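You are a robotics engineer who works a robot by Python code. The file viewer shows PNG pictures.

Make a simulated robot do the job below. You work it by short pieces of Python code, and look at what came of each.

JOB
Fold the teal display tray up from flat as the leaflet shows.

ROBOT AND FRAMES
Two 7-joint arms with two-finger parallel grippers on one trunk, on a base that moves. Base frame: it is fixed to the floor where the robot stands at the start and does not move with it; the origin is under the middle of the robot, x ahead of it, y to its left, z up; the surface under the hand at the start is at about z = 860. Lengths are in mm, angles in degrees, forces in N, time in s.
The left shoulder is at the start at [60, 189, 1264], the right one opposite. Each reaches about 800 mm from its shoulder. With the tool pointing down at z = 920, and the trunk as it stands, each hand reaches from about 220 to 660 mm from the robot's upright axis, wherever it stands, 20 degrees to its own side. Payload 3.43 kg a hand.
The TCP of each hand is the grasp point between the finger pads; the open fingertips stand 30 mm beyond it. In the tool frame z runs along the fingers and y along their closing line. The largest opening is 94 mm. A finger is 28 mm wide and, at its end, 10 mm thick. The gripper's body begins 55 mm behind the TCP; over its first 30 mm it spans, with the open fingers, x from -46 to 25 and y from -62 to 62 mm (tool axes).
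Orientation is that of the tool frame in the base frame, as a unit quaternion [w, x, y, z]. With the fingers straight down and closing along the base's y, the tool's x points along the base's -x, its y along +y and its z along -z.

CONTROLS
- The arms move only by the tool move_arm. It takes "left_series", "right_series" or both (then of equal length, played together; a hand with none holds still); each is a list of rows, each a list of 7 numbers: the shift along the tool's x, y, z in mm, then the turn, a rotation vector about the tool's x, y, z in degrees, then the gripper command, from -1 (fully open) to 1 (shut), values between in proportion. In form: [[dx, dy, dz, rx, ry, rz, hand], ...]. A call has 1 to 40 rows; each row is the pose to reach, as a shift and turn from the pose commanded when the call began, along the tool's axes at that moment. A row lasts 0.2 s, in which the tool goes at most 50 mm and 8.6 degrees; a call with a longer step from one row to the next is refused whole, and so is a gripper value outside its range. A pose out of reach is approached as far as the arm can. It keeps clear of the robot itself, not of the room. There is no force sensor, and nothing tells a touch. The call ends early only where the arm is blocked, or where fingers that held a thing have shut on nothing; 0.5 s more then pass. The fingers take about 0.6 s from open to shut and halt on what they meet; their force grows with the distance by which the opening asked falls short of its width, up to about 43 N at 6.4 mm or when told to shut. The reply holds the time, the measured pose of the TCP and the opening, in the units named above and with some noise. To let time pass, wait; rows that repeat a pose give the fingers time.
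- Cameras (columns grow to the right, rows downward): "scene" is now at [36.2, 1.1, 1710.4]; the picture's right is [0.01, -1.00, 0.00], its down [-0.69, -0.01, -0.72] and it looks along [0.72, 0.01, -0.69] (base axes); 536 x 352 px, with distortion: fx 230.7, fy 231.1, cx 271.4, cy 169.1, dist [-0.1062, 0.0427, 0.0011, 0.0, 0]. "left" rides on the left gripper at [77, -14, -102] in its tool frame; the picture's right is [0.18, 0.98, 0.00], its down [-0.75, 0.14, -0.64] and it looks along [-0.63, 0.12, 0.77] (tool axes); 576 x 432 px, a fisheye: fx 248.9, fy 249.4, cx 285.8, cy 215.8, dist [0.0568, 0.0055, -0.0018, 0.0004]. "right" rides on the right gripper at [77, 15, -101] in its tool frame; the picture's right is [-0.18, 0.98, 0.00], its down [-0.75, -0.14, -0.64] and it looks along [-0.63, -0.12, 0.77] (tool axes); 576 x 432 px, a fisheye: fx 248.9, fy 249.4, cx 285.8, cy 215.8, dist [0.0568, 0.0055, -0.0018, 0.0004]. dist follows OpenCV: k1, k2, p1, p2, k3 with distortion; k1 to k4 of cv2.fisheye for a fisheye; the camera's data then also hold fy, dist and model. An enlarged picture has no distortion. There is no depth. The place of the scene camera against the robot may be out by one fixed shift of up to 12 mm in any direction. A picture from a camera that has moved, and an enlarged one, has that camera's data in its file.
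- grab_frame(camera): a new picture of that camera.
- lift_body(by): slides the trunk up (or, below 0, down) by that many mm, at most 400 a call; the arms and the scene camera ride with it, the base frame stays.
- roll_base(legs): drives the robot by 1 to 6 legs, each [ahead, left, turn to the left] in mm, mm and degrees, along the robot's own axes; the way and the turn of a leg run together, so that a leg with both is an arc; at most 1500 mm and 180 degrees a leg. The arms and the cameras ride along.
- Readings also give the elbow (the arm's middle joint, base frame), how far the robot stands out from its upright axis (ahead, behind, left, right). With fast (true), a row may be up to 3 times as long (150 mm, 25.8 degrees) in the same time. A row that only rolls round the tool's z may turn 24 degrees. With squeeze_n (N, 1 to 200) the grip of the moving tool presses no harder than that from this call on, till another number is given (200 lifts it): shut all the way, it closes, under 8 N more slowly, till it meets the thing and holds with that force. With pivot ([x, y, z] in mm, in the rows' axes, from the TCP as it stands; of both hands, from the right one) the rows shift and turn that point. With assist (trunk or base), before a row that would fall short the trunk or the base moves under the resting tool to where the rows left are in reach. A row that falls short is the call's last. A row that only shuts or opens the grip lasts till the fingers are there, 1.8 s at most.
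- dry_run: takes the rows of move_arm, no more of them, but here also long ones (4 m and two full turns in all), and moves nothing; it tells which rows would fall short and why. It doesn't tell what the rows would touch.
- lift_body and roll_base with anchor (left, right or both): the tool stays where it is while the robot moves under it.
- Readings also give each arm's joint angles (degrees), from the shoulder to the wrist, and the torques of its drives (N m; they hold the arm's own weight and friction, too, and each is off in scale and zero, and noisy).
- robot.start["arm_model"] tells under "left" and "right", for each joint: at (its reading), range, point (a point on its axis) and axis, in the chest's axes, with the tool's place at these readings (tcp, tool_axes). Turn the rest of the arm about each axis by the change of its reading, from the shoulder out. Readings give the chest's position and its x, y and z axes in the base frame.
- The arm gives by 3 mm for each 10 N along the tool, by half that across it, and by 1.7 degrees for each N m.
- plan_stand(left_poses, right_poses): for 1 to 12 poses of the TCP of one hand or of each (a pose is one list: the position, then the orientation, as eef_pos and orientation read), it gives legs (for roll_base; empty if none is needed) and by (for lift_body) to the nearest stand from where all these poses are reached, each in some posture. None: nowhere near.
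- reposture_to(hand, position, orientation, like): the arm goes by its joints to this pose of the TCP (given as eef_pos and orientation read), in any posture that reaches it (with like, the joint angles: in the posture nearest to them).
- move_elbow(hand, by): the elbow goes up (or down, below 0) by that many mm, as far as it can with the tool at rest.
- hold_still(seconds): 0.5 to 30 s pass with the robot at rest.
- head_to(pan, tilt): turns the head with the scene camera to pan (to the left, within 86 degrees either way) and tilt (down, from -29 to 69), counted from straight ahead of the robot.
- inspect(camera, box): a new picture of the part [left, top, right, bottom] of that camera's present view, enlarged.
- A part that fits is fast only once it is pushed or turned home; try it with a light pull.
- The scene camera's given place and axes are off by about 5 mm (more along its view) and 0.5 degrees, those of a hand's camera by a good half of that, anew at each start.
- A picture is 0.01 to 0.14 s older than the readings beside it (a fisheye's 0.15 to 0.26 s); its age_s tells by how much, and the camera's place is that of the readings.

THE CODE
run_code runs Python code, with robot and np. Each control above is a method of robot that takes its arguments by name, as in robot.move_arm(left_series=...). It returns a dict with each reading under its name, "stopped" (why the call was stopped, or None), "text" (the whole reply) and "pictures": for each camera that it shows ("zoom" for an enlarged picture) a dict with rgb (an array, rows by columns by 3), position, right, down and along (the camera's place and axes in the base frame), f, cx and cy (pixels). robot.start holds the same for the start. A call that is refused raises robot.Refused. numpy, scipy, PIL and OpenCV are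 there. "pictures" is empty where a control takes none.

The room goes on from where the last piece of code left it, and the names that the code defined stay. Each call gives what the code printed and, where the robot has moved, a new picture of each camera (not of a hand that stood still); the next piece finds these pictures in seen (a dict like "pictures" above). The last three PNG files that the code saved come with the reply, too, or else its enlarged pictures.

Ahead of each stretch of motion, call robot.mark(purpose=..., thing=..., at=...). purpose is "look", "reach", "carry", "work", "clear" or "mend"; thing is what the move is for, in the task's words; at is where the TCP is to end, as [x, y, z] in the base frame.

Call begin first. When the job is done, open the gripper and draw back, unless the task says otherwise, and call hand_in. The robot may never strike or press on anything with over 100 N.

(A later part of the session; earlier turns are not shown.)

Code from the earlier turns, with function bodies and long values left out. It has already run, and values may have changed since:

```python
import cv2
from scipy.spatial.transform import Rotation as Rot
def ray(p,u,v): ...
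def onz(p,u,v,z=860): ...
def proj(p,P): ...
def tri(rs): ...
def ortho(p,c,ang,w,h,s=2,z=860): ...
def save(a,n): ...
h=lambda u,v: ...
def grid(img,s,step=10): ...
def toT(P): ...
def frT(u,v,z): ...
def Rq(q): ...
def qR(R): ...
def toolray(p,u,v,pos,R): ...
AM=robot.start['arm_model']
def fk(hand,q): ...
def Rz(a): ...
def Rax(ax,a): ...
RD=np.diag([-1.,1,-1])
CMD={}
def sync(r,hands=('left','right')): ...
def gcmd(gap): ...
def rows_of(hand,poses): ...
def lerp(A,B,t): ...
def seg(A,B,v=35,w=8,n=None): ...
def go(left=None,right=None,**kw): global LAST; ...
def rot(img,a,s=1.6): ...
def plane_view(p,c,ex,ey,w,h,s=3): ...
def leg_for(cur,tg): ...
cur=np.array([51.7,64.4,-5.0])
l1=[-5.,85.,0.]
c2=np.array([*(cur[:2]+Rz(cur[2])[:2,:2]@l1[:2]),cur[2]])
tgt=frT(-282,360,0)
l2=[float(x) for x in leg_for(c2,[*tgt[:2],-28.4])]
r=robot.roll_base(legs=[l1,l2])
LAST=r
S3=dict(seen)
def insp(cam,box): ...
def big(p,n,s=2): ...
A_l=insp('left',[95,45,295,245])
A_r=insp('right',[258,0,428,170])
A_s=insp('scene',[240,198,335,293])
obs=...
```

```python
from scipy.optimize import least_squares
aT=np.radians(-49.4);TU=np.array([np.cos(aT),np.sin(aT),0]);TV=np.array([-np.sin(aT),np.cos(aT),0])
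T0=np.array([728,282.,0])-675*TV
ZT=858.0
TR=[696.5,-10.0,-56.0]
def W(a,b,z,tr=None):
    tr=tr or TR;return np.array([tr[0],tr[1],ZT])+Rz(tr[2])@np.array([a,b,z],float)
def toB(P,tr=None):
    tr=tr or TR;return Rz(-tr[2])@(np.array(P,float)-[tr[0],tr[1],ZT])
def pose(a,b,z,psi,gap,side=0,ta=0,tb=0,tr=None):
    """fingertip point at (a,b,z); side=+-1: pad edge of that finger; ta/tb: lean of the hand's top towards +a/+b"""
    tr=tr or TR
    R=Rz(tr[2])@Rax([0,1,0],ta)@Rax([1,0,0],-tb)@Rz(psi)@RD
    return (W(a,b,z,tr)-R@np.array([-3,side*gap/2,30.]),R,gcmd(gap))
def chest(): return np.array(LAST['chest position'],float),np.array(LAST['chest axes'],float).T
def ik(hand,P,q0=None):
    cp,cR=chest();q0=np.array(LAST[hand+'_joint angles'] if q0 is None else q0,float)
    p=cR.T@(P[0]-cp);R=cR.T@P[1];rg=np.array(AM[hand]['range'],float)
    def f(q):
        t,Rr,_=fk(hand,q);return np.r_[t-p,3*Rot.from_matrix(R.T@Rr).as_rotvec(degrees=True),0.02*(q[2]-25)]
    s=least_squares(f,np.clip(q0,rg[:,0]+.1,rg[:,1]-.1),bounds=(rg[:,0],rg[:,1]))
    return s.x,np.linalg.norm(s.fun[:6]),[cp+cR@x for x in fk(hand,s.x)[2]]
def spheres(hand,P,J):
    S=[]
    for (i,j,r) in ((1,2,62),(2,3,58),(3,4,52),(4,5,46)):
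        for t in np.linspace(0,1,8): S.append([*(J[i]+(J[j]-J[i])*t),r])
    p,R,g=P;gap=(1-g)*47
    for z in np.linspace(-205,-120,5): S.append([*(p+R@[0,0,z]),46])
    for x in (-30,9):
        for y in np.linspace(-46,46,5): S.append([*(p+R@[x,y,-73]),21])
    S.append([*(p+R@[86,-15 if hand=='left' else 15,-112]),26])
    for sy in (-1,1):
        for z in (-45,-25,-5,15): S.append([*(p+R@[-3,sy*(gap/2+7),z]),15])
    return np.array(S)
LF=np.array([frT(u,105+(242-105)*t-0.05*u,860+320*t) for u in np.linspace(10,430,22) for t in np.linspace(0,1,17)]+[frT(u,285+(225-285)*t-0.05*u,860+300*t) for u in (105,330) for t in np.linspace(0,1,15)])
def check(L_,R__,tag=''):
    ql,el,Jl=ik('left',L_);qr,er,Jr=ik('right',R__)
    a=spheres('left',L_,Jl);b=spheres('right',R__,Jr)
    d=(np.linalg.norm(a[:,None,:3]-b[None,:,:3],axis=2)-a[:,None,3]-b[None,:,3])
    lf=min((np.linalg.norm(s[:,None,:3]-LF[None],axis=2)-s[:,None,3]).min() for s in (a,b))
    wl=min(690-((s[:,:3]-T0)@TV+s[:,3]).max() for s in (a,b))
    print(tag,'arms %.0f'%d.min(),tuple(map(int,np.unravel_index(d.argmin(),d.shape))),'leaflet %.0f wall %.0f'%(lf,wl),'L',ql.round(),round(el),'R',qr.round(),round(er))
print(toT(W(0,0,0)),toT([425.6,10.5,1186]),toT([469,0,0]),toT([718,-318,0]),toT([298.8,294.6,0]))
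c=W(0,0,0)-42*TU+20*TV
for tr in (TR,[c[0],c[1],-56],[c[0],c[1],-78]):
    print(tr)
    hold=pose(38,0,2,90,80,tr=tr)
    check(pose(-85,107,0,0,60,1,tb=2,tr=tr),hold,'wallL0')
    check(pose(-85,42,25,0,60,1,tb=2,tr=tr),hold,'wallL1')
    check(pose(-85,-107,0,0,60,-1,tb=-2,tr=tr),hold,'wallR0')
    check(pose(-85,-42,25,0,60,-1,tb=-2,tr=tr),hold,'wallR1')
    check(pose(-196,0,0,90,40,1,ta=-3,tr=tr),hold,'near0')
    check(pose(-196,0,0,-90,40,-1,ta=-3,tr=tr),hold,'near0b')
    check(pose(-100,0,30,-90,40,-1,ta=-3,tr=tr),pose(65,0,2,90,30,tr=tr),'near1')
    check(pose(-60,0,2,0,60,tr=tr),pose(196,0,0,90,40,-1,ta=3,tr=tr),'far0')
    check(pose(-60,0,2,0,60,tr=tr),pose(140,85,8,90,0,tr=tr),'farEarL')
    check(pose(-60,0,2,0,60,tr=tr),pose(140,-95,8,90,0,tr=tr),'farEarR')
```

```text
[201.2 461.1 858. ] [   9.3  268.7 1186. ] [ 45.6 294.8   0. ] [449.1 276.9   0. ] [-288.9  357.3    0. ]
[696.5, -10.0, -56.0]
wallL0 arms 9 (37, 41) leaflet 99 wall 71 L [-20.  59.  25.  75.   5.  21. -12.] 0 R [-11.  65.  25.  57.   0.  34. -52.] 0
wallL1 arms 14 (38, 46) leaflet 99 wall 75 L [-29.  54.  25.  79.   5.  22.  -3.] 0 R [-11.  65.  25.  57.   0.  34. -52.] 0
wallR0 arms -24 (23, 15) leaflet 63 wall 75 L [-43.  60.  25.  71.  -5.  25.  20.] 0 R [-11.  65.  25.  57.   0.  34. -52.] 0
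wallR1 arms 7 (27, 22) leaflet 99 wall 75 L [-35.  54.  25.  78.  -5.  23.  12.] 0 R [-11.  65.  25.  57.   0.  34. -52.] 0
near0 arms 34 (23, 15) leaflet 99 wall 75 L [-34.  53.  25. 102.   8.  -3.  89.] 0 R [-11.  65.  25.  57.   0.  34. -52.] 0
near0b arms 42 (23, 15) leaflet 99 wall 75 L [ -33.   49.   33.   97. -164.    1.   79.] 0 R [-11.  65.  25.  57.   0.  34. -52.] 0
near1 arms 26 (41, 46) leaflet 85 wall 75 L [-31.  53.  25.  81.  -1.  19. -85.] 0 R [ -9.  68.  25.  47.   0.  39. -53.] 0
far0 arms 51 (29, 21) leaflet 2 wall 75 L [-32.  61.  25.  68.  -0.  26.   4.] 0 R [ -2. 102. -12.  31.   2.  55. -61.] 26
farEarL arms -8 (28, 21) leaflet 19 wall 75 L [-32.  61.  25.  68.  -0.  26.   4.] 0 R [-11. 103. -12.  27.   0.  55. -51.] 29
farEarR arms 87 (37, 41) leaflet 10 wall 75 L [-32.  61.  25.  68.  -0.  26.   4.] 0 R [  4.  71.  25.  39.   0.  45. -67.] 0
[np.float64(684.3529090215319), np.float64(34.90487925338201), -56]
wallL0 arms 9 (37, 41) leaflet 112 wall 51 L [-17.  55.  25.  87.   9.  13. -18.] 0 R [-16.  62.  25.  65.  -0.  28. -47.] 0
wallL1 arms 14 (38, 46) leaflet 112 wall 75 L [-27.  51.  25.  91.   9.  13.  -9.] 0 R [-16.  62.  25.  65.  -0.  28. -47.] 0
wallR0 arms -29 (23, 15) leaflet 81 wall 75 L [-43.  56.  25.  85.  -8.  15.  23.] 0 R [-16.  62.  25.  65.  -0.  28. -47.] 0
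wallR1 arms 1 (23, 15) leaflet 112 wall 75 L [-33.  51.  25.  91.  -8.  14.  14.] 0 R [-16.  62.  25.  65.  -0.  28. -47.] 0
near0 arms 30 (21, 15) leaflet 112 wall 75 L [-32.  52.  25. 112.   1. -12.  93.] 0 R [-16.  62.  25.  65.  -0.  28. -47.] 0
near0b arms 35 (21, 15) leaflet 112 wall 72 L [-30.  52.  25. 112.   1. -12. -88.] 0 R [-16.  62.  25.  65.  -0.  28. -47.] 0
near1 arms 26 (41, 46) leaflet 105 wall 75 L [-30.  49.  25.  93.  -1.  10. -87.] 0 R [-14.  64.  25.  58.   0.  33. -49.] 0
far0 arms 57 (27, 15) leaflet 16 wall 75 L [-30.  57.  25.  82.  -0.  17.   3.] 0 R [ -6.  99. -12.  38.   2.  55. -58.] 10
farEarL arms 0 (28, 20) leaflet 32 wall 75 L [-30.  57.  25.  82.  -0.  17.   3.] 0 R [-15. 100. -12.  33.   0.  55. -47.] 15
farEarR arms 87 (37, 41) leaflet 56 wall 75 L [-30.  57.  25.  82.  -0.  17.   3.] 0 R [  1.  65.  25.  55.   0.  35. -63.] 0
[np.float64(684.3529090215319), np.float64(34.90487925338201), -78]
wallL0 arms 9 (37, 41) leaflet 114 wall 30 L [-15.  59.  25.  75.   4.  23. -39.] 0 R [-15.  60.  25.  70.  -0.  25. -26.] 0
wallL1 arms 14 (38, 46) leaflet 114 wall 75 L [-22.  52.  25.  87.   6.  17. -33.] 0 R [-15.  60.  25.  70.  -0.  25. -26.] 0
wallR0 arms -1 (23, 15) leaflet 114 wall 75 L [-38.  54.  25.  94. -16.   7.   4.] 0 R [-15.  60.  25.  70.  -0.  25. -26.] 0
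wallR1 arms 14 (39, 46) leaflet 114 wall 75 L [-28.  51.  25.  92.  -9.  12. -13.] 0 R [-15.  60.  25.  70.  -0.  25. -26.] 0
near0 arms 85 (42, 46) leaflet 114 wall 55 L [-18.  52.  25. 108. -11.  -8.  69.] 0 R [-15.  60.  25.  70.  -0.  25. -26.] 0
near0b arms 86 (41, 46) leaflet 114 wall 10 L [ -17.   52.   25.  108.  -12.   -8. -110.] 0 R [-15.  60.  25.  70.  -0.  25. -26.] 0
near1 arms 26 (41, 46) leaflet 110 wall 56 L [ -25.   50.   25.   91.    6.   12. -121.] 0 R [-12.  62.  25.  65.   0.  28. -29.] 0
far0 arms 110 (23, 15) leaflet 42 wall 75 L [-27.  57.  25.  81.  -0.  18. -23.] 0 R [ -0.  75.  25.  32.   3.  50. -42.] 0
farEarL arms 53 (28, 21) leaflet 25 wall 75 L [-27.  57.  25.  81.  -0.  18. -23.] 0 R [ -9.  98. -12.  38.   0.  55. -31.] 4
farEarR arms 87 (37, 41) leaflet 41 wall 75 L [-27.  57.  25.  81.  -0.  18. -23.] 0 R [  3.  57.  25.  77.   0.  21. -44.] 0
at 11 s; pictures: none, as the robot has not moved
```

```python
def path(pts,v=35,w=8,n=None,cut=25):
    P=[pts[0]]
    for i in range(1,len(pts)-1):
        A,B,C=pts[i-1],pts[i],pts[i+1]
        ta=min(.5,cut/max(np.linalg.norm(B[0]-A[0]),1e-6));tc=min(.5,cut/max(np.linalg.norm(C[0]-B[0]),1e-6))
        a_,c_=lerp(B,A,ta),lerp(B,C,tc)
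        for t in np.linspace(0,1,7): P.append(lerp(lerp(a_,B,t),lerp(B,c_,t),t))
    P.append(pts[-1])
    d=[max(np.linalg.norm(b[0]-a[0])/v,np.degrees(Rot.from_matrix(a[1].T@b[1]).magnitude())/w,1e-9) for a,b in zip(P[:-1],P[1:])]
    s=np.r_[0,np.cumsum(d)];n=n or max(1,int(np.ceil(s[-1]-1e-6)));out=[]
    for k in range(1,n+1):
        x=s[-1]*k/n;i=min(np.searchsorted(s,x)-1,len(d)-1);out.append(lerp(P[i],P[i+1],(x-s[i])/d[i]))
    return out
def dry(left=None,right=None):
    ser={k:list(v) for k,v in (('left',left),('right',right)) if v}
    n=max(len(v) for v in ser.values())
    for k in ser: ser[k]+= [ser[k][-1]]*(n-len(ser[k]))
    t=robot.dry_run(**{k+'_series':rows_of(k,v[:40]) for k,v in ser.items()})['text'];print('dry:',t);return t.startswith('every row')
c=frT(155,470,0);TR2=[float(c[0]),float(c[1]),-82.0];print(TR2,np.hypot(c[0]-TR[0],c[1]-TR[1]))
hov=pose(38,0,45,90,80)
mid=lerp(CMD['right'],hov,0.6);mid=(np.array([*frT(190,435,0)[:2],1225]),mid[1],mid[2])
pr=path([CMD['right'],mid,hov],v=42,cut=70)
pl_=path([CMD['left'],pose(-88,112,70,0,66,1,tb=2.5,tr=TR2)],n=len(pr))
for i in range(0,len(pr),2): check(pl_[i],pr[i],str(i))
check(pl_[-1],pr[-1]);print(len(pr))
ok=dry(pl_,pr)
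```

```text
[673.2193856725564, 30.904232823594043, -82.0] 47.065308522838336
0 arms 118 (34, 55) leaflet 56 wall 65 L [-21.  21.  25. 113.   1.  21.  16.] 0 R [ -6. -18.  25. 119.  -1.  40.  -1.] 0
2 arms 92 (33, 55) leaflet 107 wall 61 L [-20.  26.  25. 108.   2.  21.   5.] 0 R [-10.  -3.  25. 103.   0.  45. -13.] 0
4 arms 79 (30, 41) leaflet 142 wall 57 L [-18.  31.  25. 103.   3.  22.  -6.] 0 R [-11.  12.  25.  88.   1.  49. -26.] 0
6 arms 58 (37, 55) leaflet 113 wall 50 L [-17.  35.  25.  97.   3.  23. -17.] 0 R [-12.  24.  25.  83.   1.  43. -35.] 0
8 arms 55 (37, 54) leaflet 107 wall 43 L [-16.  40.  25.  91.   4.  25. -27.] 0 R [-11.  37.  25.  78.   1.  37. -42.] 0
10 arms 43 (37, 41) leaflet 127 wall 38 L [-16.  45.  25.  84.   4.  27. -37.] 0 R [-11.  50.  25.  69.   0.  35. -49.] 0
 arms 48 (37, 41) leaflet 116 wall 36 L [-15.  47.  25.  81.   4.  28. -42.] 0 R [-11.  58.  25.  62.   0.  35. -52.] 0
12
dry: every row is in reach
at 11 s; pictures: scene
```

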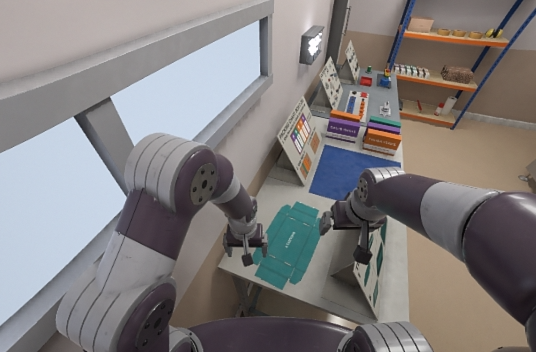

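```python
def mark(p,t,P): robot.mark(purpose=p,thing=t,at=[float(x) for x in P[0]])
mark('reach','teal display tray',pr[-1])
r=go(pl_,pr)
```

```text
left [738.3, 131.7, 960.4] err [-1.8 -0.5  1. ] [-0.1  0.2  0. ] gap 65.0 q [-15.7, 46.9, 23.9, 83.2, 4.5, 27.4, -41.6] tau [-0.34, -13.44, -13.07, -1.85, -0.23, 0.03, 0.05]
right [712.8, -42.9, 934.1] err [-2.5  0.3  1.1] [ 0.3 -0.  -0.4] gap 80.8 q [-10.8, 62.1, 12.0, 74.0, 0.3, 31.8, -51.7] tau [0.39, -14.96, -7.32, -3.9, 0.02, 0.04, 0.03]
t 15.3 chest [299.5, 296.7, 1267.3]
at 15 s; pictures: scene, right, left
```

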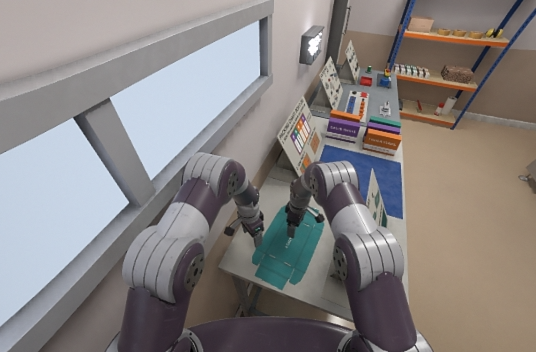

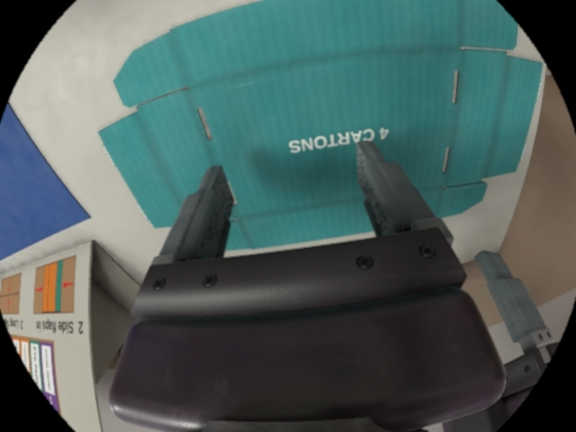

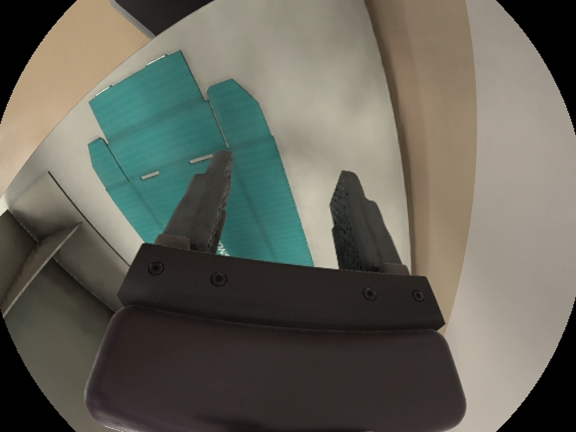

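```python
from scipy.ndimage import map_coordinates
def tag(p,cam):
    p=dict(p);p['cam']=cam
    if cam!='scene':
        p['tp']=np.array(LAST[cam+'_eef_pos'],float);p['tR']=Rq(LAST[cam+'_orientation'])
    return p
B_lf=tag(seen['left'],'left');B_rf=tag(seen['right'],'right')
B_l=insp('left',[80,40,320,280]);B_r1=insp('right',[90,10,330,250]);B_r2=insp('right',[330,0,560,240]);B_s=insp('scene',[240,198,335,293])
CC={'left':np.zeros(6),'right':np.zeros(6),'scene':np.zeros(6)}
def cor(p,cc=None):
    c=(cc or CC)[p['cam']];q=dict(p)
    M=np.stack([p['right'],p['down'],p['along']],1)
    q['position']=np.array(p['position'])+M@c[:3]
    M2=M@Rot.from_rotvec(np.radians(c[3:])).as_matrix()
    q['right'],q['down'],q['along']=M2.T
    return q
def edges_flat(D):
    Hb,Fa,Ea,fw0,fw1=D
    E=[]
    for sa in (-1,1):
        for sb in (-1,1):
            E+=[((sa*3,sb*Hb),(sa*93,sb*Hb)),((sa*Fa,sb*2),(sa*Fa,sb*17)),((sa*Fa,sb*46),(sa*Fa,sb*53)),((sa*Ea,sb*70),(sa*Ea,sb*85)),((sa*152,sb*fw0),(sa*188,sb*fw1))]
    return E
NS=[12,4,2,4,6]*4
def samples(D):
    return np.array([np.array(a)+(np.array(b)-a)*t for (a,b),n in zip(edges_flat(D),NS) for t in np.linspace(0,1,n)])
NRM=np.array([n for sa in (-1,1) for sb in (-1,1) for n,k in zip([(0,sb),(sa,0),(sa,0),(sa,0),(0,sb)],NS) for _ in range(k)],float)
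def toW(P2,tr,z): return np.c_[P2@Rz(tr[2])[:2,:2].T+tr[:2],np.full(len(P2),z)]
def detect(p,tr,z,D,rng=9):
    q=cor(p);im=p['rgb'].astype(float);T=im[...,1]-im[...,0];Bm=im[...,0]
    S=samples(D);ts=np.linspace(-rng,rng,73);res=[]
    for i,(s,n) in enumerate(zip(S,NRM)):
        uv=proj(q,toW(s+ts[:,None]*n,np.array(tr),z))
        if uv.min()<2 or uv[:,0].max()>im.shape[1]-3 or uv[:,1].max()>im.shape[0]-3: continue
        v=map_coordinates(T,uv.T[::-1],order=1);b=map_coordinates(Bm,uv.T[::-1],order=1)
        hi,lo=v[:6].mean(),v[-6:].mean()
        if hi<35 or lo>8 or b[-6:].mean()<105: continue
        th=hi/2;k=np.argmax(v<th)
        if k==0 or (v[k:]>th).any(): continue
        f=(v[k-1]-th)/(v[k-1]-v[k]);res.append((i,uv[k-1]+(uv[k]-uv[k-1])*f))
    return res
def rays(p,uv):
    f=p['f'];fy=p.get('fy',f);K=np.array([[f,0,p['cx']],[0,fy,p['cy']],[0,0,1.]]);pt=np.array(uv,float).reshape(-1,1,2)
    if p.get('model')=='fisheye': xy=cv2.fisheye.undistortPoints(pt,K,np.array(p['dist'],float))[:,0]
    elif 'dist' in p: xy=cv2.undistortPointsIter(pt,K,np.array(p['dist'],float),None,None,(3,100,1e-9))[:,0]
    else: xy=(pt[:,0]-[p['cx'],p['cy']])/[f,fy]
    return np.c_[xy,np.ones(len(xy))]@np.stack([p['right'],p['down'],p['along']])
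views=[A_l,A_r,A_s,B_lf,B_rf,B_l,B_r1,B_r2,B_s]
x=np.r_[696.5,-10,-56,860,104.5,192,155,58,55.5,np.zeros(18)]
for it in range(3):
    det=[detect(p,x[:3]+((15,-2,0) if (p['cam']=='scene' and it==0) else (0,0,0)),x[3],x[4:9],10 if it==0 else 4) for p in views]
    def res(x,verbose=False):
        cc={'left':x[9:15],'right':x[15:21],'scene':x[21:27]};S=samples(x[4:9]);out=[]
        for p,d in zip(views,det):
            if not d: continue
            q=cor(p,cc);idx=[i for i,_ in d];dd=rays(q,[u for _,u in d]);P=q['position']+dd*((x[3]-q['position'][2])/dd[:,2])[:,None]
            e=(((P[:,:2]-x[:2])@Rz(x[2])[:2,:2]-S[idx])*NRM[idx]).sum(1);out.append(e/0.6)
            if verbose: print(p['cam'],len(e),e.std().round(2))
        return np.concatenate(out+[x[9:21]/np.tile([2.5,2.5,3,.3,.3,.3],2),x[21:]/[9,9,11,.5,.5,.5]])
    s=least_squares(res,x,loss='soft_l1');x=s.x
    CC={'left':x[9:15],'right':x[15:21],'scene':x[21:27]}
res(x,True);np.set_printoptions(precision=2)
print(x[:9]);print(CC);print(np.sqrt(np.diag(np.linalg.inv(s.jac.T@s.jac))))
XB=x.copy()
F_l=insp('left',[190,135,390,265]);F_r=insp('right',[190,125,400,265]);big(F_l,'a.png');big(F_r,'b.png')
```

```text
left 85 0.25
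right 109 0.19
scene 97 0.1
left 64 0.22
right 76 0.23
left 64 0.18
right 49 0.22
right 63 0.14
scene 76 0.08
[693.85  -5.97 -55.53 882.1  103.53 190.12 153.73  57.53  55.11]
{'left': array([  3.11,   4.65, -16.56,  -0.22,  -0.09,  -0.63]), 'right': array([  1.59,  17.87, -13.28,   0.01,   0.47,  -0.13]), 'scene': array([-2.25, -0.59, -7.55, -0.43,  0.33, -0.48])}
[0.37 0.42 0.25 1.9  0.13 0.2  0.17 0.13 0.12 0.61 1.29 2.05 0.09 0.17 0.21 0.64 1.23 1.63 0.06 0.18 0.18 2.44 2.9  2.05 0.13 0.19 0.21]
at 15 s; pictures: a.png, b.png
```

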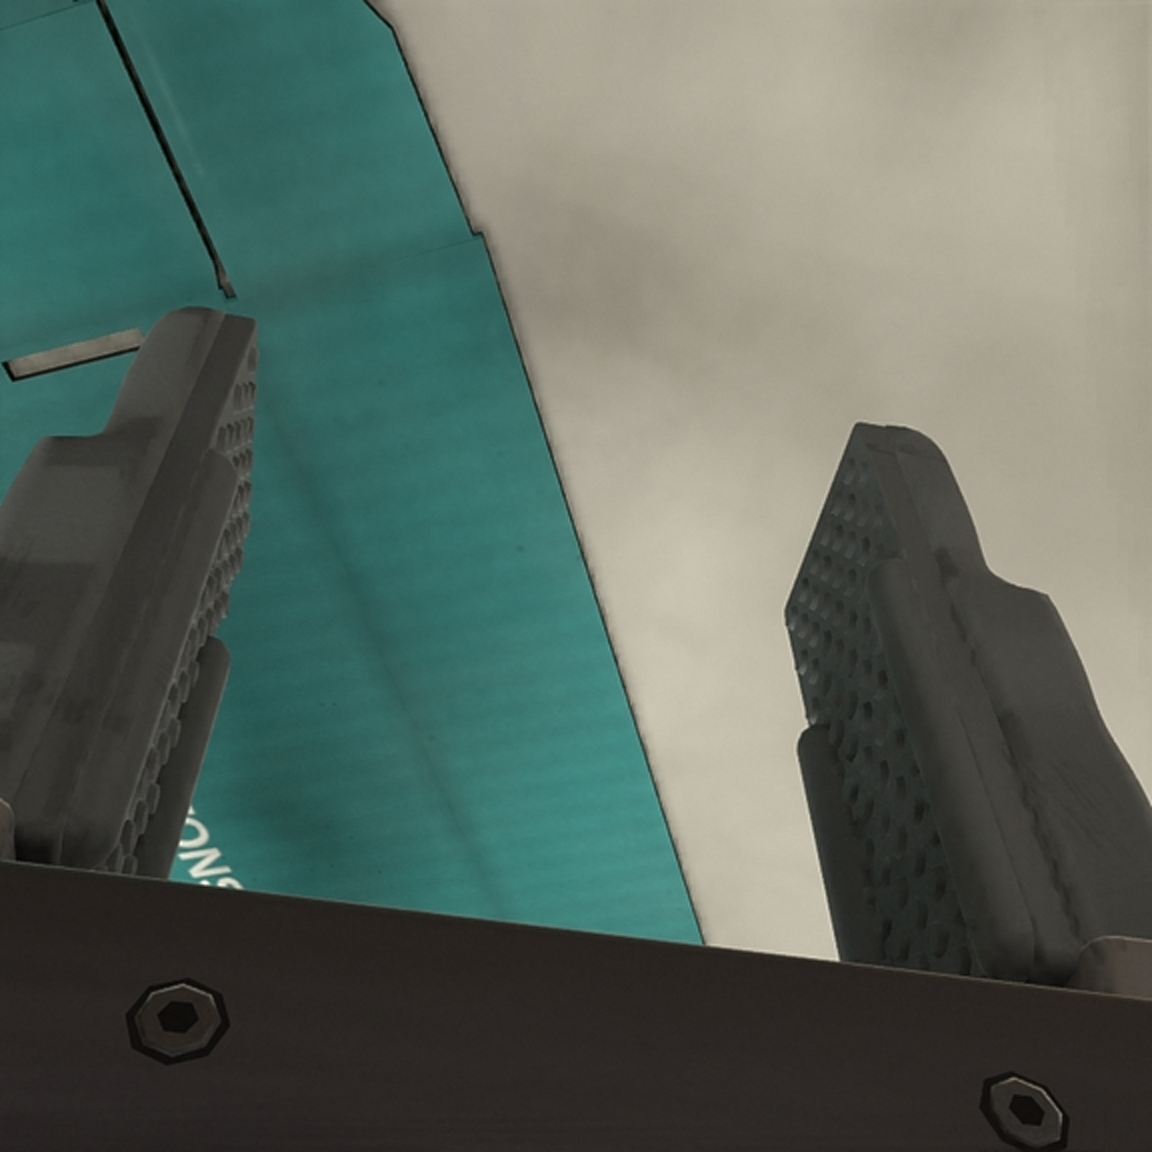

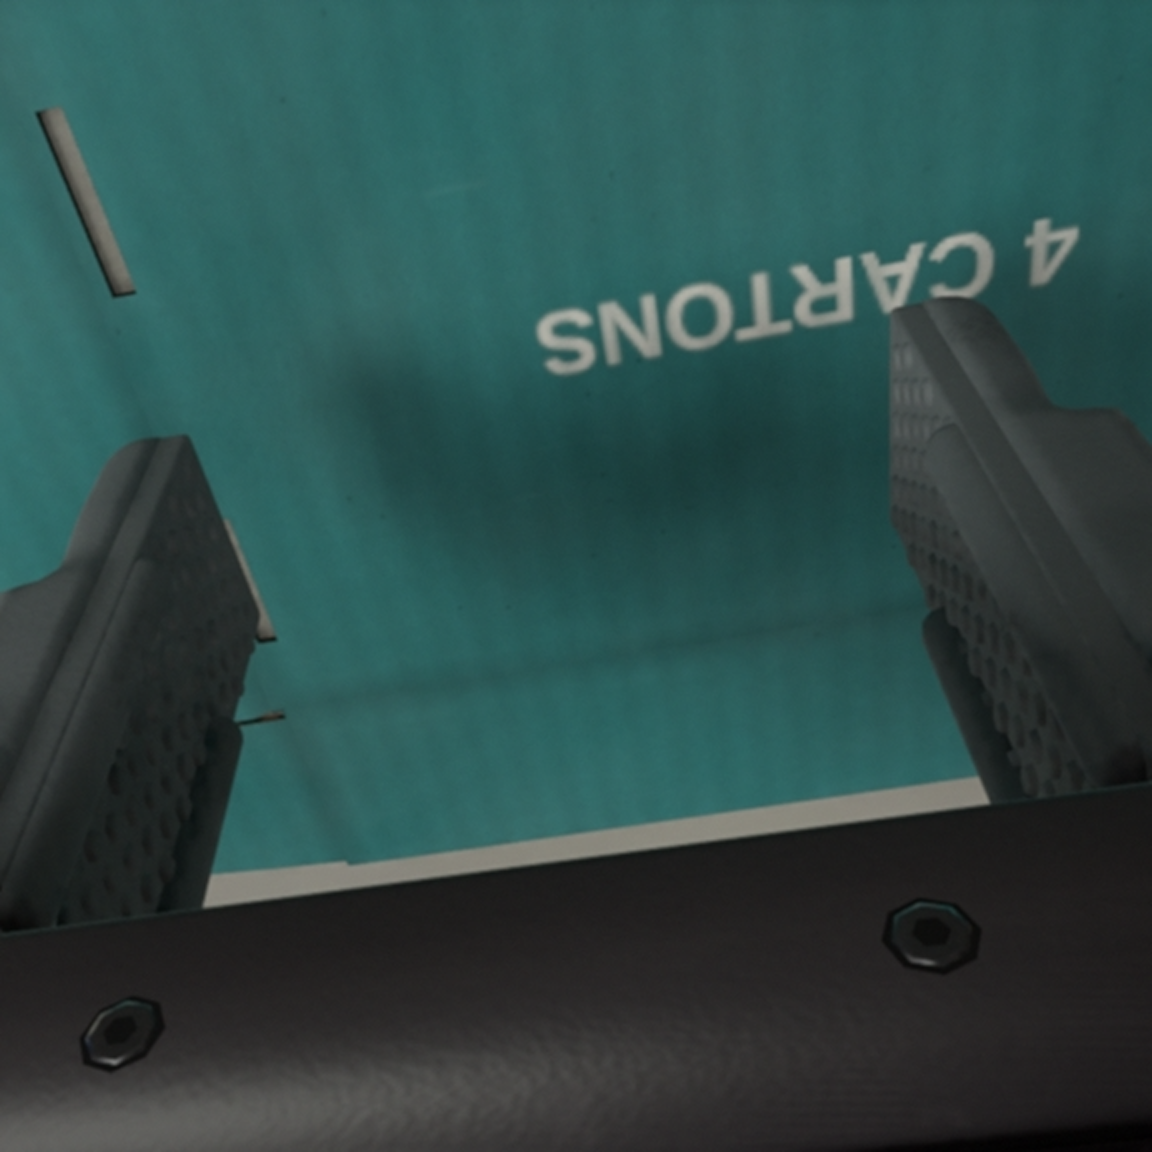

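```python
FT=[(F_l,65.0,[(0,1,857,424),(1,1,785,612),(0,-1,256,319)]),(F_r,80.8,[(0,1,891,309),(1,1,891,522),(0,-1,188,435),(1,-1,258,622)])]
grp=[0,1,2,3,4,3,4,4,5]
def res2(x,verbose=False):
    cc={'left':x[9:15],'right':x[15:21],'scene':x[21:27]};S=samples(x[4:9]);out=[];pv=x[29:].reshape(6,6)
    for p,d,g in zip(views,det,grp):
        q=cor(p,{p['cam']:cc[p['cam']]+pv[g]});idx=[i for i,_ in d];dd=rays(q,[u for _,u in d]);P=q['position']+dd*((x[3]-q['position'][2])/dd[:,2])[:,None]
        e=(((P[:,:2]-x[:2])@Rz(x[2])[:2,:2]-S[idx])*NRM[idx]).sum(1);out.append(np.clip(e,-2,2)/0.8)
        if verbose: print(p['cam'],len(e),e.std().round(2))
    for p,gap,pts in FT:
        q=cor(p,cc)
        for k,sy,u,v in pts:
            e=(proj(q,p['tp']+p['tR']@[x[27+k],sy*gap/2,30])[0]-h(u,v))*160/p['f'];out.append(e/0.3)
            if verbose: print(e,end='')
    return np.concatenate(out+[x[9:21]/np.tile([2.5,2.5,3,.3,.3,.3],2),x[21:27]/[9,9,11,.5,.5,.5],(pv/[1,1,1,.15,.15,.15]).ravel()])
x=np.r_[696,-10,-55.8,860,104,191,154.5,58,55.5,np.zeros(18),10,-16,np.zeros(36)]
x[21:24]=[0,0,0]
_clip=np.clip;np.clip=lambda e,a,b:e
s=least_squares(res2,x);np.clip=_clip
x=s.x;res2(x,True);CC={'left':x[9:15],'right':x[15:21],'scene':x[21:27]}
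print();print(x[:9],x[27:29]);print(CC);print(x[29:].reshape(6,6));print(np.sqrt(np.diag(np.linalg.inv(s.jac.T@s.jac)))[:29])
```

```text
left 85 0.12
right 109 0.12
scene 97 0.1
left 64 0.15
right 76 0.16
left 64 0.1
right 49 0.17
right 63 0.12
scene 76 0.07
[-0.05 -0.33][-0.17  0.3 ][0.29 0.03][0.04 0.21][-0.03 -0.23][-0.29  0.16][ 0.23 -0.19]
[694.06  -9.98 -55.98 859.85 103.72 190.19 153.71  57.69  55.23] [ 14.85 -12.28]
{'left': array([ 2.6 , -4.2 ,  1.86,  0.01, -0.15, -0.06]), 'right': array([-2.81,  1.  ,  1.87, -0.05,  0.25,  0.23]), 'scene': array([-0.45, 10.7 ,  8.6 , -0.54,  0.52, -0.1 ])}
[[-1.9  -0.38 -0.72  0.06 -0.16 -0.09]
 [ 0.14 -0.6  -0.73  0.03  0.04  0.01]
 [ 0.02  0.06  0.09 -0.03  0.02 -0.  ]
 [ 1.12  0.06  0.13 -0.05  0.07  0.05]
 [ 0.22  0.8   0.66 -0.07  0.06  0.08]
 [-0.03  0.07 -0.02 -0.02  0.02 -0.01]]
[0.81 0.71 0.13 1.2  0.34 0.62 0.5  0.22 0.21 0.47 0.82 0.76 0.15 0.15 0.14 0.42 0.77 0.7  0.12 0.14 0.11 2.77 3.06 2.42 0.19 0.18 0.18 0.92 0.95]
at 15 s; pictures: none, as the robot has not moved
```

```python
np.clip=lambda e,a,b:e
s=least_squares(lambda x:np.r_[res2(x),(x[27]+x[28])/0.7],x);np.clip=_clip
x=s.x;XB=x.copy();CC={'left':x[9:15].copy(),'right':x[15:21].copy(),'scene':x[21:27].copy()}
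print(x[:9],x[27:29]);print(CC)
DIM=x[4:9].copy();TR=[float(v) for v in x[:3]];ZT=float(x[3]-1.6)
def pose(a,b,z,psi,gap,side=0,ta=0,tb=0,tr=None):
    tr=tr or TR
    R=Rz(tr[2])@Rax([0,1,0],ta)@Rax([1,0,0],-tb)@Rz(psi)@RD
    return (W(a,b,z,tr)-R@np.array([0,side*gap/2,30.]),R,gcmd(gap))
def tips(hand,r=None):
    r=r or LAST;p=np.array(r[hand+'_eef_pos']);R=Rq(r[hand+'_orientation']);g=r[hand+'_finger_gap']
    return [toB(p+R@[0,s*g/2,30]) for s in (1,-1)]
np.set_printoptions(precision=1)
p1=pose(38,0,8,90,80);p2=pose(38,0,-1.5,90,80)
mark('reach','floor of the teal display tray',p2)
r=go(right=seg(CMD['right'],p1,20)+seg(p1,p2,5))
print(ZT,tips('right'))
```

```text
[694.52 -10.08 -55.97 860.51 103.53 189.83 153.43  57.58  55.12] [ 13.75 -13.42]
{'left': array([ 2.44, -3.35,  2.38,  0.01, -0.16, -0.07]), 'right': array([-2.64,  1.84,  2.51, -0.05,  0.26,  0.23]), 'scene': array([-0.35, 10.51, 10.16, -0.54,  0.52, -0.1 ])}
left [737.9, 132.0, 960.4] err [-2.2 -0.2  1. ] [-0.1  0.2 -0. ] gap 65.0 q [-15.7, 47.0, 23.9, 83.1, 4.5, 27.5, -41.6] tau [0.19, -13.45, -13.2, -1.9, -0.17, 0.07, 0.01]
right [713.7, -41.5, 891.1] err [-2.1  0.1  3.7] [ 0.   0.  -0.1] gap 80.8 q [-11.2, 69.0, 12.1, 68.7, 0.0, 30.0, -51.4] tau [0.19, -12.68, -5.98, -3.07, -0.03, -0.45, -0.06]
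t 16.6 chest [297.8, 296.1, 1267.4]
858.9141640105638 [array([-3.6, -1.6,  2.2]), array([77.2, -1.7,  2.2])]
at 17 s; pictures: scene, right
```

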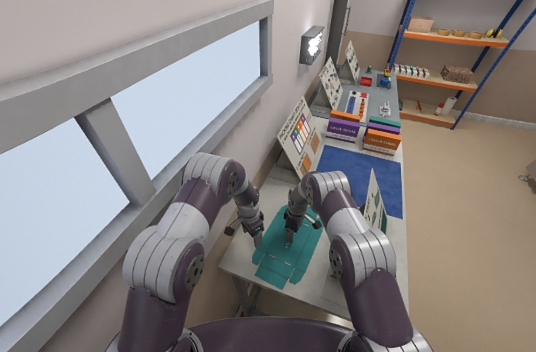

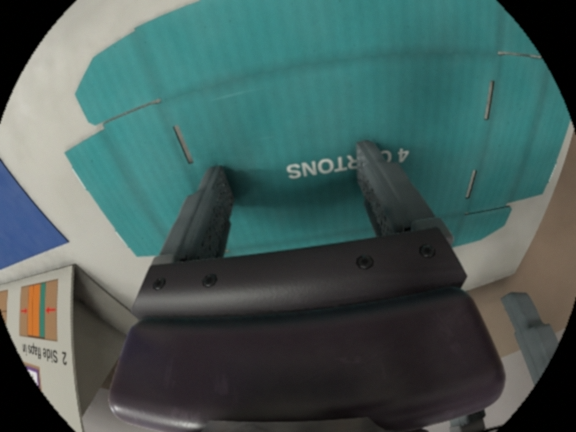

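```python
ZT=859.5
pr=[]
for t in np.linspace(0,1,9)[1:]:
    t=3*t*t-2*t**3
    tr=[TR[i]+(TR2[i]-TR[i])*t for i in range(3)];pr.append(pose(38,0,-2.1,90,80,tr=tr))
check(CMD['left'],pr[-1])
mark('carry','teal display tray',pr[-1])
r=go(right=pr)
def fit_flat(views,tr0,z=None,rng=8):
    z=z or ZT+1.6;x=np.array(tr0,float);S=samples(DIM)
    for it in range(2):
        det=[detect(p,x,z,DIM,rng if it==0 else 3) for p in views];PP=[];II=[]
        for p,d in zip(views,det):
            if not d: continue
            q=cor(p);dd=rays(q,[u for _,u in d]);PP.append((q['position']+dd*((z-q['position'][2])/dd[:,2])[:,None])[:,:2]);II+=[i for i,_ in d]
        PP=np.vstack(PP)
        s=least_squares(lambda x:(((PP-x[:2])@Rz(x[2])[:2,:2]-S[II])*NRM[II]).sum(1),x,loss='soft_l1',f_scale=0.5);x=s.x
    return [round(float(v),2) for v in x],len(II),round(float(s.fun.std()),2)
def grab(cam): return tag(robot.grab_frame(camera=cam)['pictures'][cam],cam)
gl=grab('left');gr=grab('right');gs=insp('scene',[225,198,320,293])
for v in (gl,gr,gs): print(fit_flat([v],TR2))
save(gl['rgb'],'a.png');big(gs,'b.png')
```

```text
arms 39 (37, 35) leaflet 107 wall 36 L [-15.  47.  25.  81.   4.  28. -42.] 0 R [-14.  60.  25.  73.  -0.  23. -23.] 0
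left [738.1, 131.7, 960.4] err [-2.  -0.5  1. ] [-0.1  0.2 -0. ] gap 65.0 q [-15.7, 47.0, 23.9, 83.1, 4.5, 27.5, -41.6] tau [-0.14, -14.0, -12.54, -1.62, -0.17, -0.11, 0.06]
right [675.9, -6.0, 892.5] err [-2.6  0.7  5.1] [ 0.   0.  -0.1] gap 80.8 q [-14.2, 61.3, 18.1, 79.7, -0.1, 20.8, -22.3] tau [-0.57, -10.28, -4.55, -0.9, 0.4, 0.22, 0.04]
t 18.5 chest [298.2, 295.7, 1267.2]
([674.66, 26.41, -80.38], 3, 0.0)
([701.81, 35.41, -79.05], 3, 0.44)
([675.15, 29.13, -80.38], 3, 0.0)
at 19 s; pictures: scene, right, a.png, b.png
```

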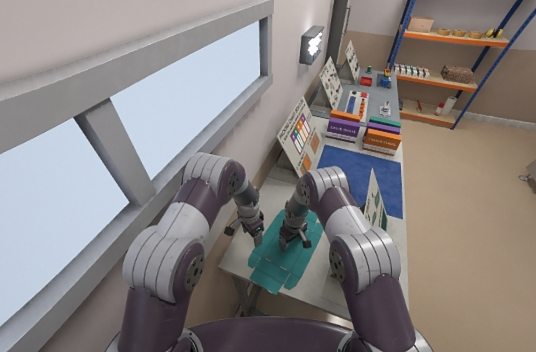

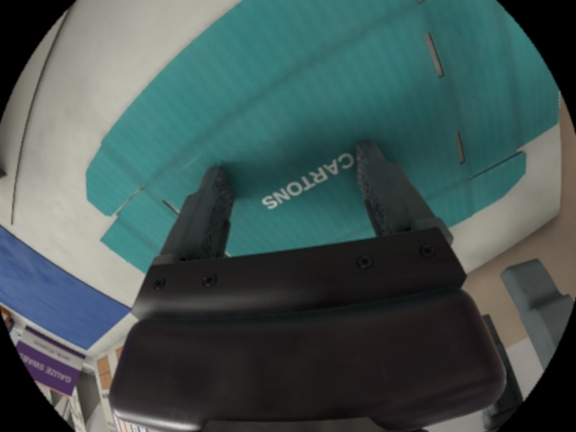

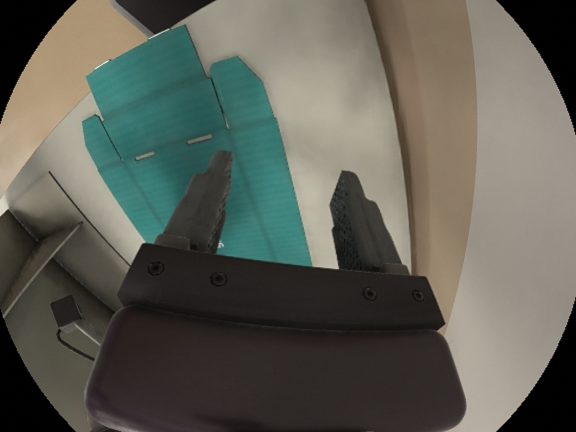

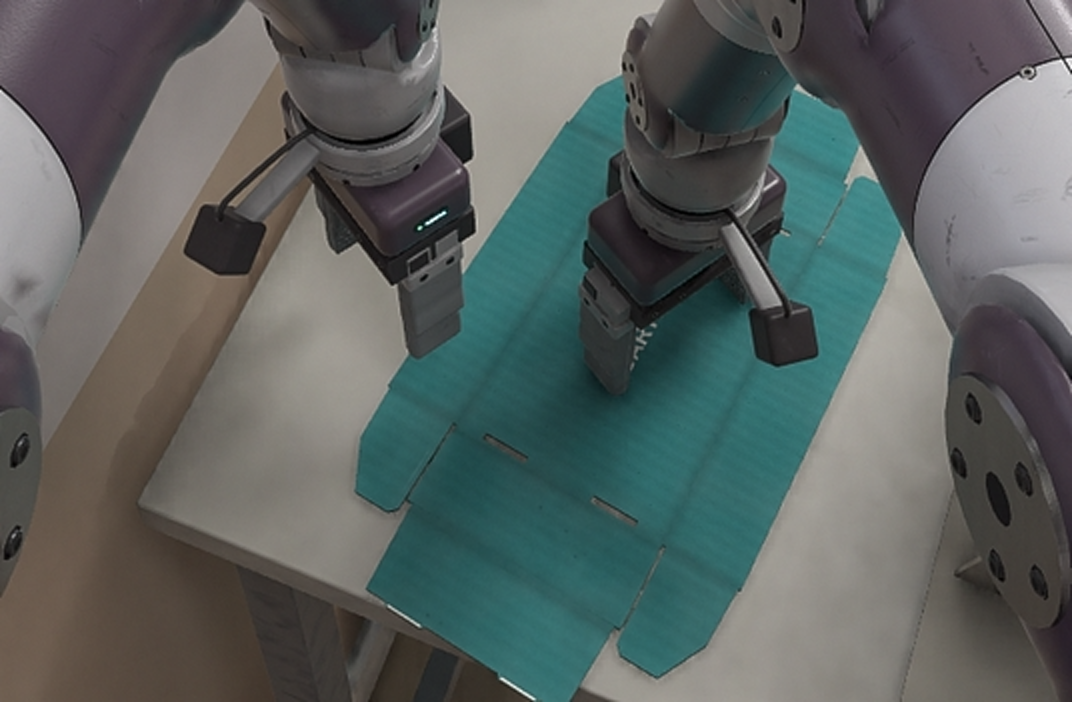

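```python
P=onz(cor(gl),186,27,ZT+1.6);Q=onz(cor(gl),86,77,ZT+1.6);print(P,Q)
ang=np.degrees(np.arctan2(*(P-Q)[1::-1]))-90;c=(P+Q)/2+Rz(ang)@[190,0,0];print(c,ang)
for v in (gl,gr,gs): print(fit_flat([v],[c[0],c[1],ang],rng=10))
TRo=list(TR);TR=fit_flat([gl,gr,gs],[c[0],c[1],ang],rng=10)[0];print(TR,toT(W(0,0,0)),tips('right'),tips('left'))
for uv in [(50,125),(215,2)]: print(toB(onz(cor(gl),*uv,ZT)),toT(onz(cor(gl),*uv,ZT)))
z=insp('right',[320,110,420,210]);big(z,'a.png')
z=insp('right',[170,135,270,235]);big(z,'b.png')
save(grid(ortho(cor(gl),TR[:2],TR[2],440,280,3,ZT+1.6),3),'c.png')
print(LAST['text'])
```

```text
[634.  195.8 861.1] [539.2 140.  861.1]
[683.    4.2 861.1] -59.5025941476267
([683.58, 6.91, -58.81], 68, 0.22)
([681.59, 11.57, -58.59], 35, 0.52)
([684.46, 8.48, -58.75], 64, 0.07)
[684.32, 7.68, -58.6] [179.9 463.3 859.5] [array([-29.8,   1.8,   3. ]), array([ 44.3, -30.4,   3. ])] [array([-65.5, 139. ,  69.4]), array([-91.3,  79.4,  72.5])]
[-168.3 -139.2    0. ] [ -8.5 352.8 859.5]
[-197.1   81.5    0. ] [ -1.7 575.3 859.5]
time_s: 18.5
left_eef_pos: [738.1, 131.7, 960.4]
left_orientation: [-0.015, 0.656, 0.754, -0.018]
left_finger_gap: 65.0
left_joint angles: [-15.7, 47.0, 23.9, 83.1, 4.5, 27.5, -41.6]
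left_joint torques: [-0.14, -14.0, -12.54, -1.62, -0.17, -0.11, 0.06]
left_elbow: [638.9, 239.8, 1393.9]
right_eef_pos: [675.9, -6.0, 892.5]
right_orientation: [0.0, -0.069, 0.998, 0.0]
right_finger_gap: 80.8
right_joint angles: [-14.2, 61.3, 18.1, 79.7, -0.1, 20.8, -22.3]
right_joint torques: [-0.57, -10.28, -4.55, -0.9, 0.4, 0.22, 0.04]
right_elbow: [550.8, 25.8, 1340.5]
right joints allow a turn about the tool's z of: [190.0, -150.0]
trunk travel left (down, up): [-839.0, 151.0]
robot x, y, heading: [298.7, 294.6, -28.7]
stands out: [528.0, 264.0, 269.0, 269.0]
chest position: [298.2, 295.7, 1267.2]
chest axes: [[0.8774, -0.4797, -0.0019], [0.4797, 0.8774, 0.0002], [0.0016, -0.0011, 1.0]]
head pan, tilt: [0.5, 43.5]
at 19 s; pictures: a.png, b.png, c.png
```

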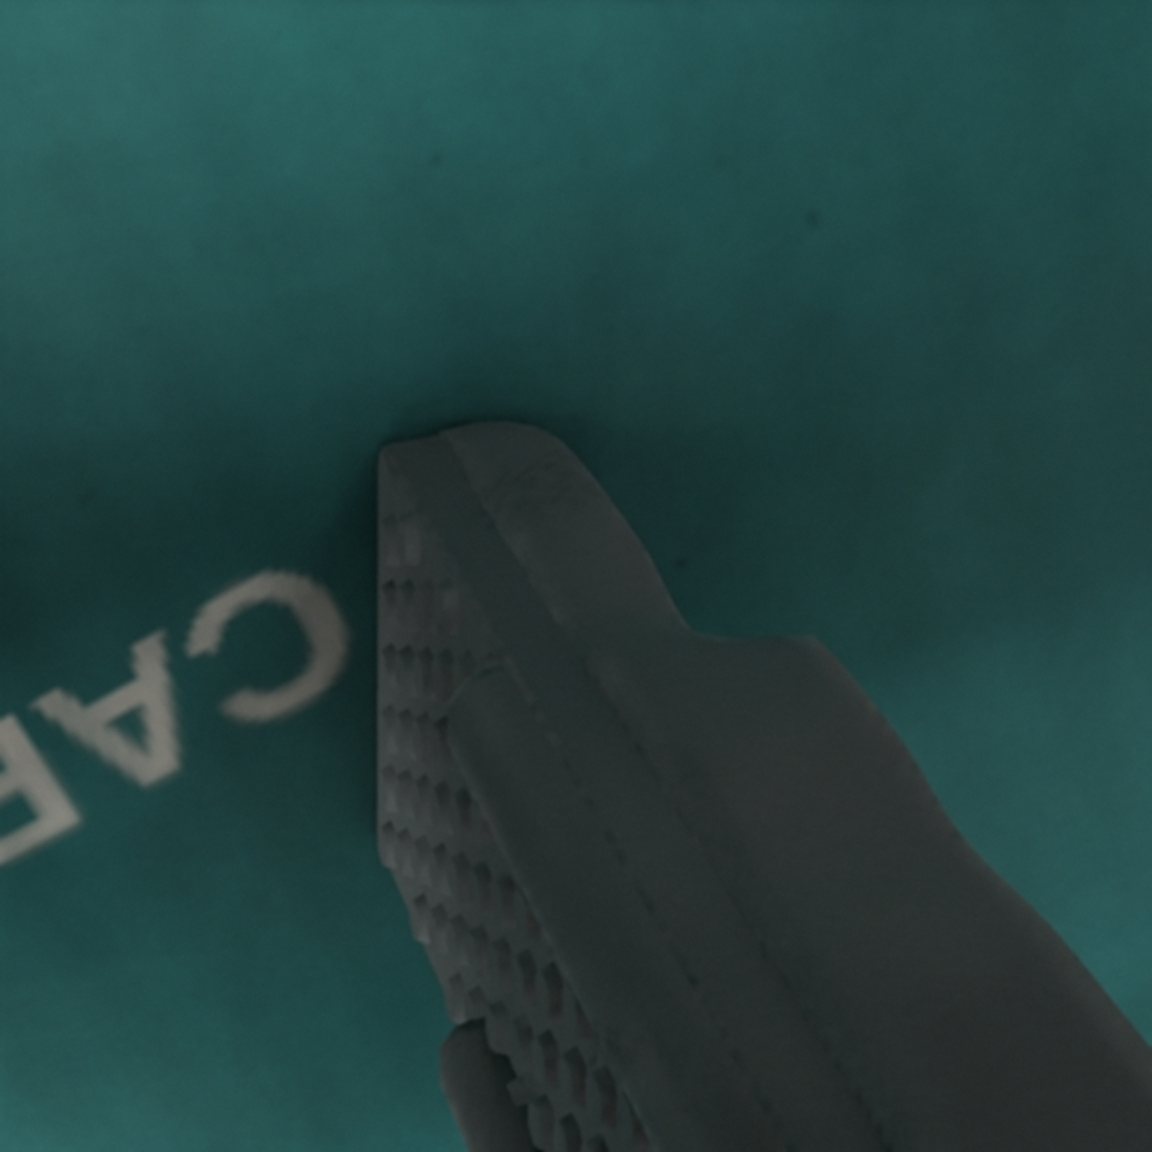

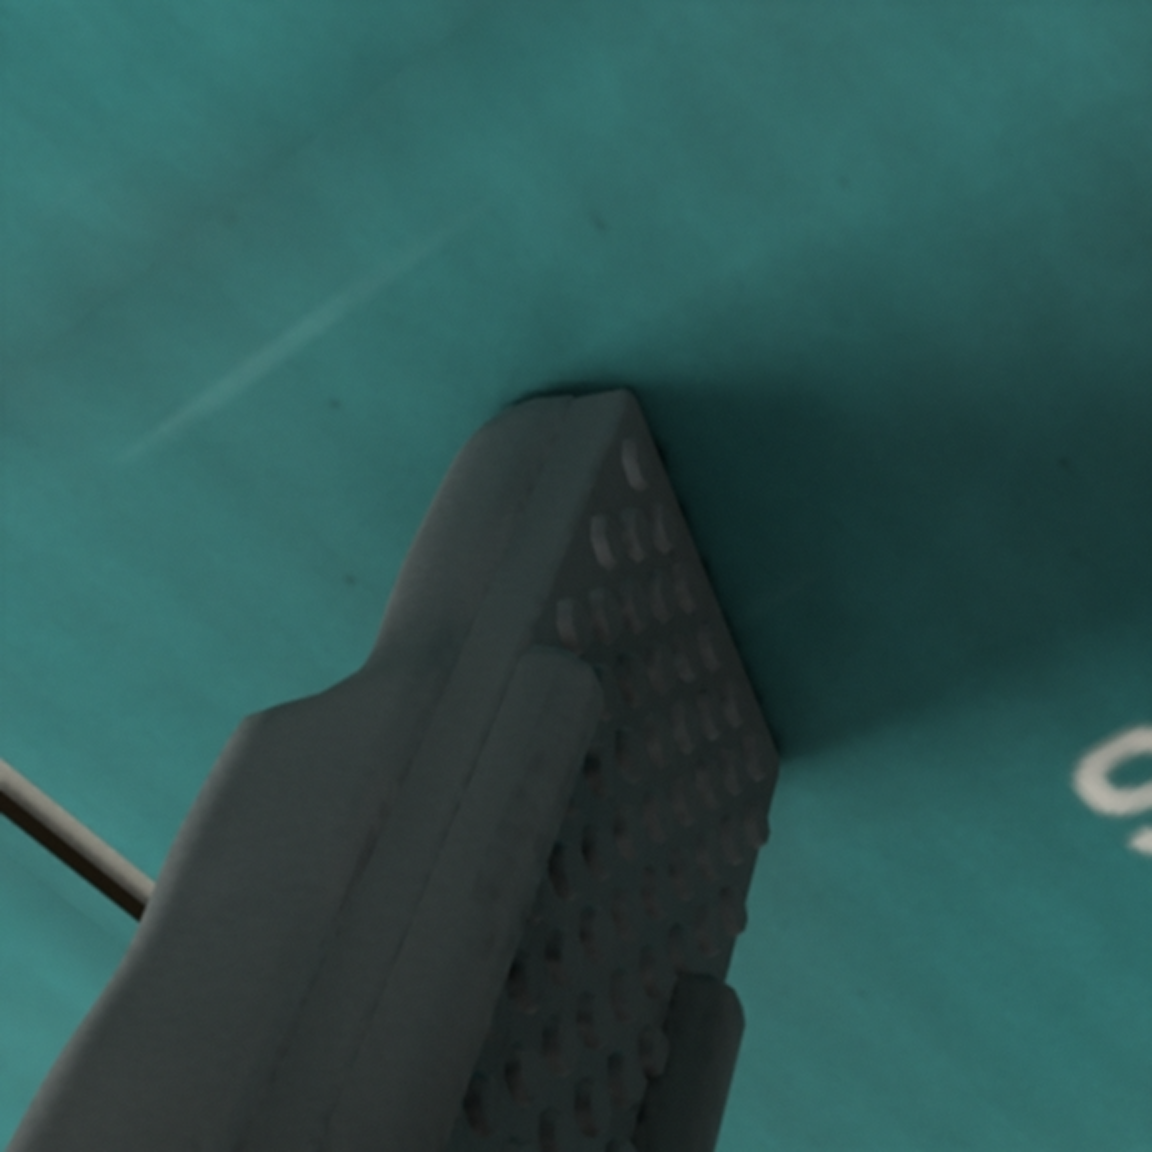

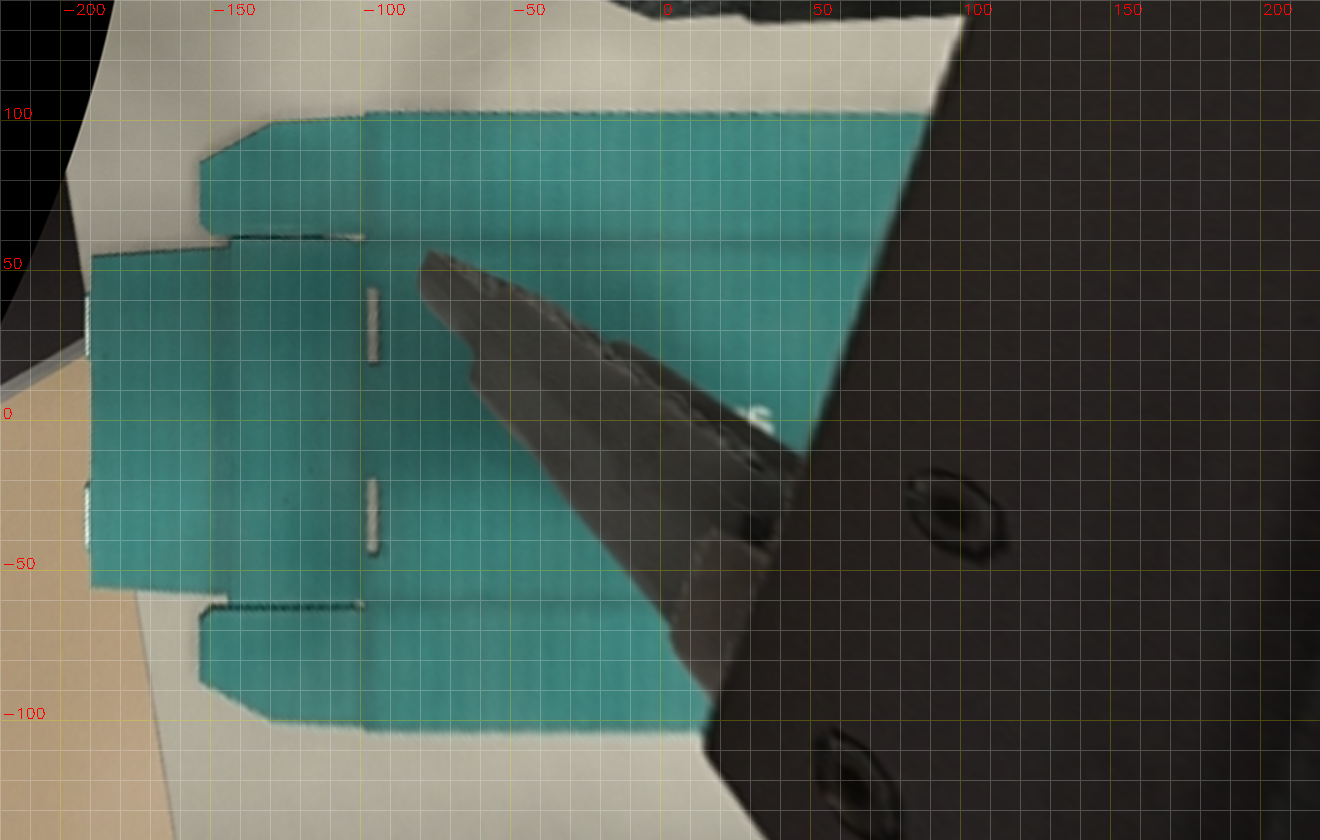

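```python
TR=[684.0,7.6,-58.75];ZT=860.0
sync(LAST,['left'])
CMD['right']=(CMD['right'][0]+[-2.3,0.2,1.1],CMD['right'][1],CMD['right'][2])
c0=CMD['right'];up=(c0[0]+[0,0,12],c0[1],c0[2])
pr=path([c0,up,pose(42,0,10,90,80)],v=20,cut=6)+[pose(42,0,1,90,80),pose(42,0,-4.5,90,80)]
pl_=path([CMD['left'],pose(-82,109,14,0,66,1,tb=2.2)],n=len(pr)-2)+[pose(-82,109,5,0,66,1,tb=2.2),pose(-82,109,-1,0,66,1,tb=2.2)]
for a_,b_ in zip(pl_,pr): check(a_,b_)
if dry(pl_,pr):
    mark('reach','left long wall',pl_[-1]);r=go(pl_,pr);print(tips('left'),tips('right'))
    z=insp('left',[280,140,400,260]);big(z,'a.png')
    z=insp('left',[190,110,400,270]);save(grid(ortho(cor(z),W(-70,85,0)[:2],TR[2],100,100,10,ZT+0.5),10),'b.png')
    print(fit_flat([grab('left')],TR),fit_flat([grab('right')],TR))
```

```text
arms 26 (37, 41) leaflet 107 wall 44 L [-17.  49.  25.  81.   5.  26. -36.] 0 R [-14.  58.  25.  74.  -0.  24. -26.] 0
 arms 16 (37, 41) leaflet 109 wall 51 L [-18.  51.  25.  81.   6.  24. -29.] 0 R [-13.  59.  25.  71.  -0.  26. -33.] 0
 arms 9 (37, 41) leaflet 113 wall 59 L [-19.  53.  25.  81.   6.  22. -23.] 0 R [-13.  60.  25.  67.  -0.  28. -40.] 0
 arms 7 (37, 41) leaflet 110 wall 67 L [-20.  55.  25.  81.   6.  20. -16.] 0 R [-12.  61.  25.  64.  -0.  30. -47.] 0
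 arms 7 (37, 41) leaflet 108 wall 67 L [-20.  56.  25.  80.   7.  20. -16.] 0 R [-12.  62.  25.  63.  -0.  30. -47.] 0
 arms 7 (37, 41) leaflet 106 wall 67 L [-20.  57.  25.  79.   7.  19. -16.] 0 R [-12.  63.  25.  62.  -0.  30. -47.] 0
dry: every row is in reach
left [705.7, 119.1, 891.1] err [-1.7  1.4  0.9] [ 0.2 -0.3  0.1] gap 65.0 q [-20.2, 56.3, 26.2, 78.9, 5.5, 18.9, -15.0] tau [0.08, -13.95, -11.67, -1.04, -0.23, -0.13, 0.02]
right [705.7, -28.1, 891.7] err [-0.1  0.2  6.2] [ 0.   0.  -0.1] gap 80.7 q [-12.4, 67.0, 14.1, 70.8, -0.1, 28.1, -47.3] tau [-0.84, -10.62, -4.76, -2.51, 0.22, -0.54, 0.05]
t 20.3 chest [295.6, 298.1, 1267.4]
[array([-84.1, 107.9,   0.1]), array([-84. ,  42.9,   2.2])] [array([1.4, 0.1, 1.7]), array([82.1, -0.1,  1.7])]
([686.5, 10.35, -58.46], 38, 0.68) ([679.43, 9.39, -58.21], 27, 0.41)
at 20 s; pictures: scene, right, left, a.png, b.png
```

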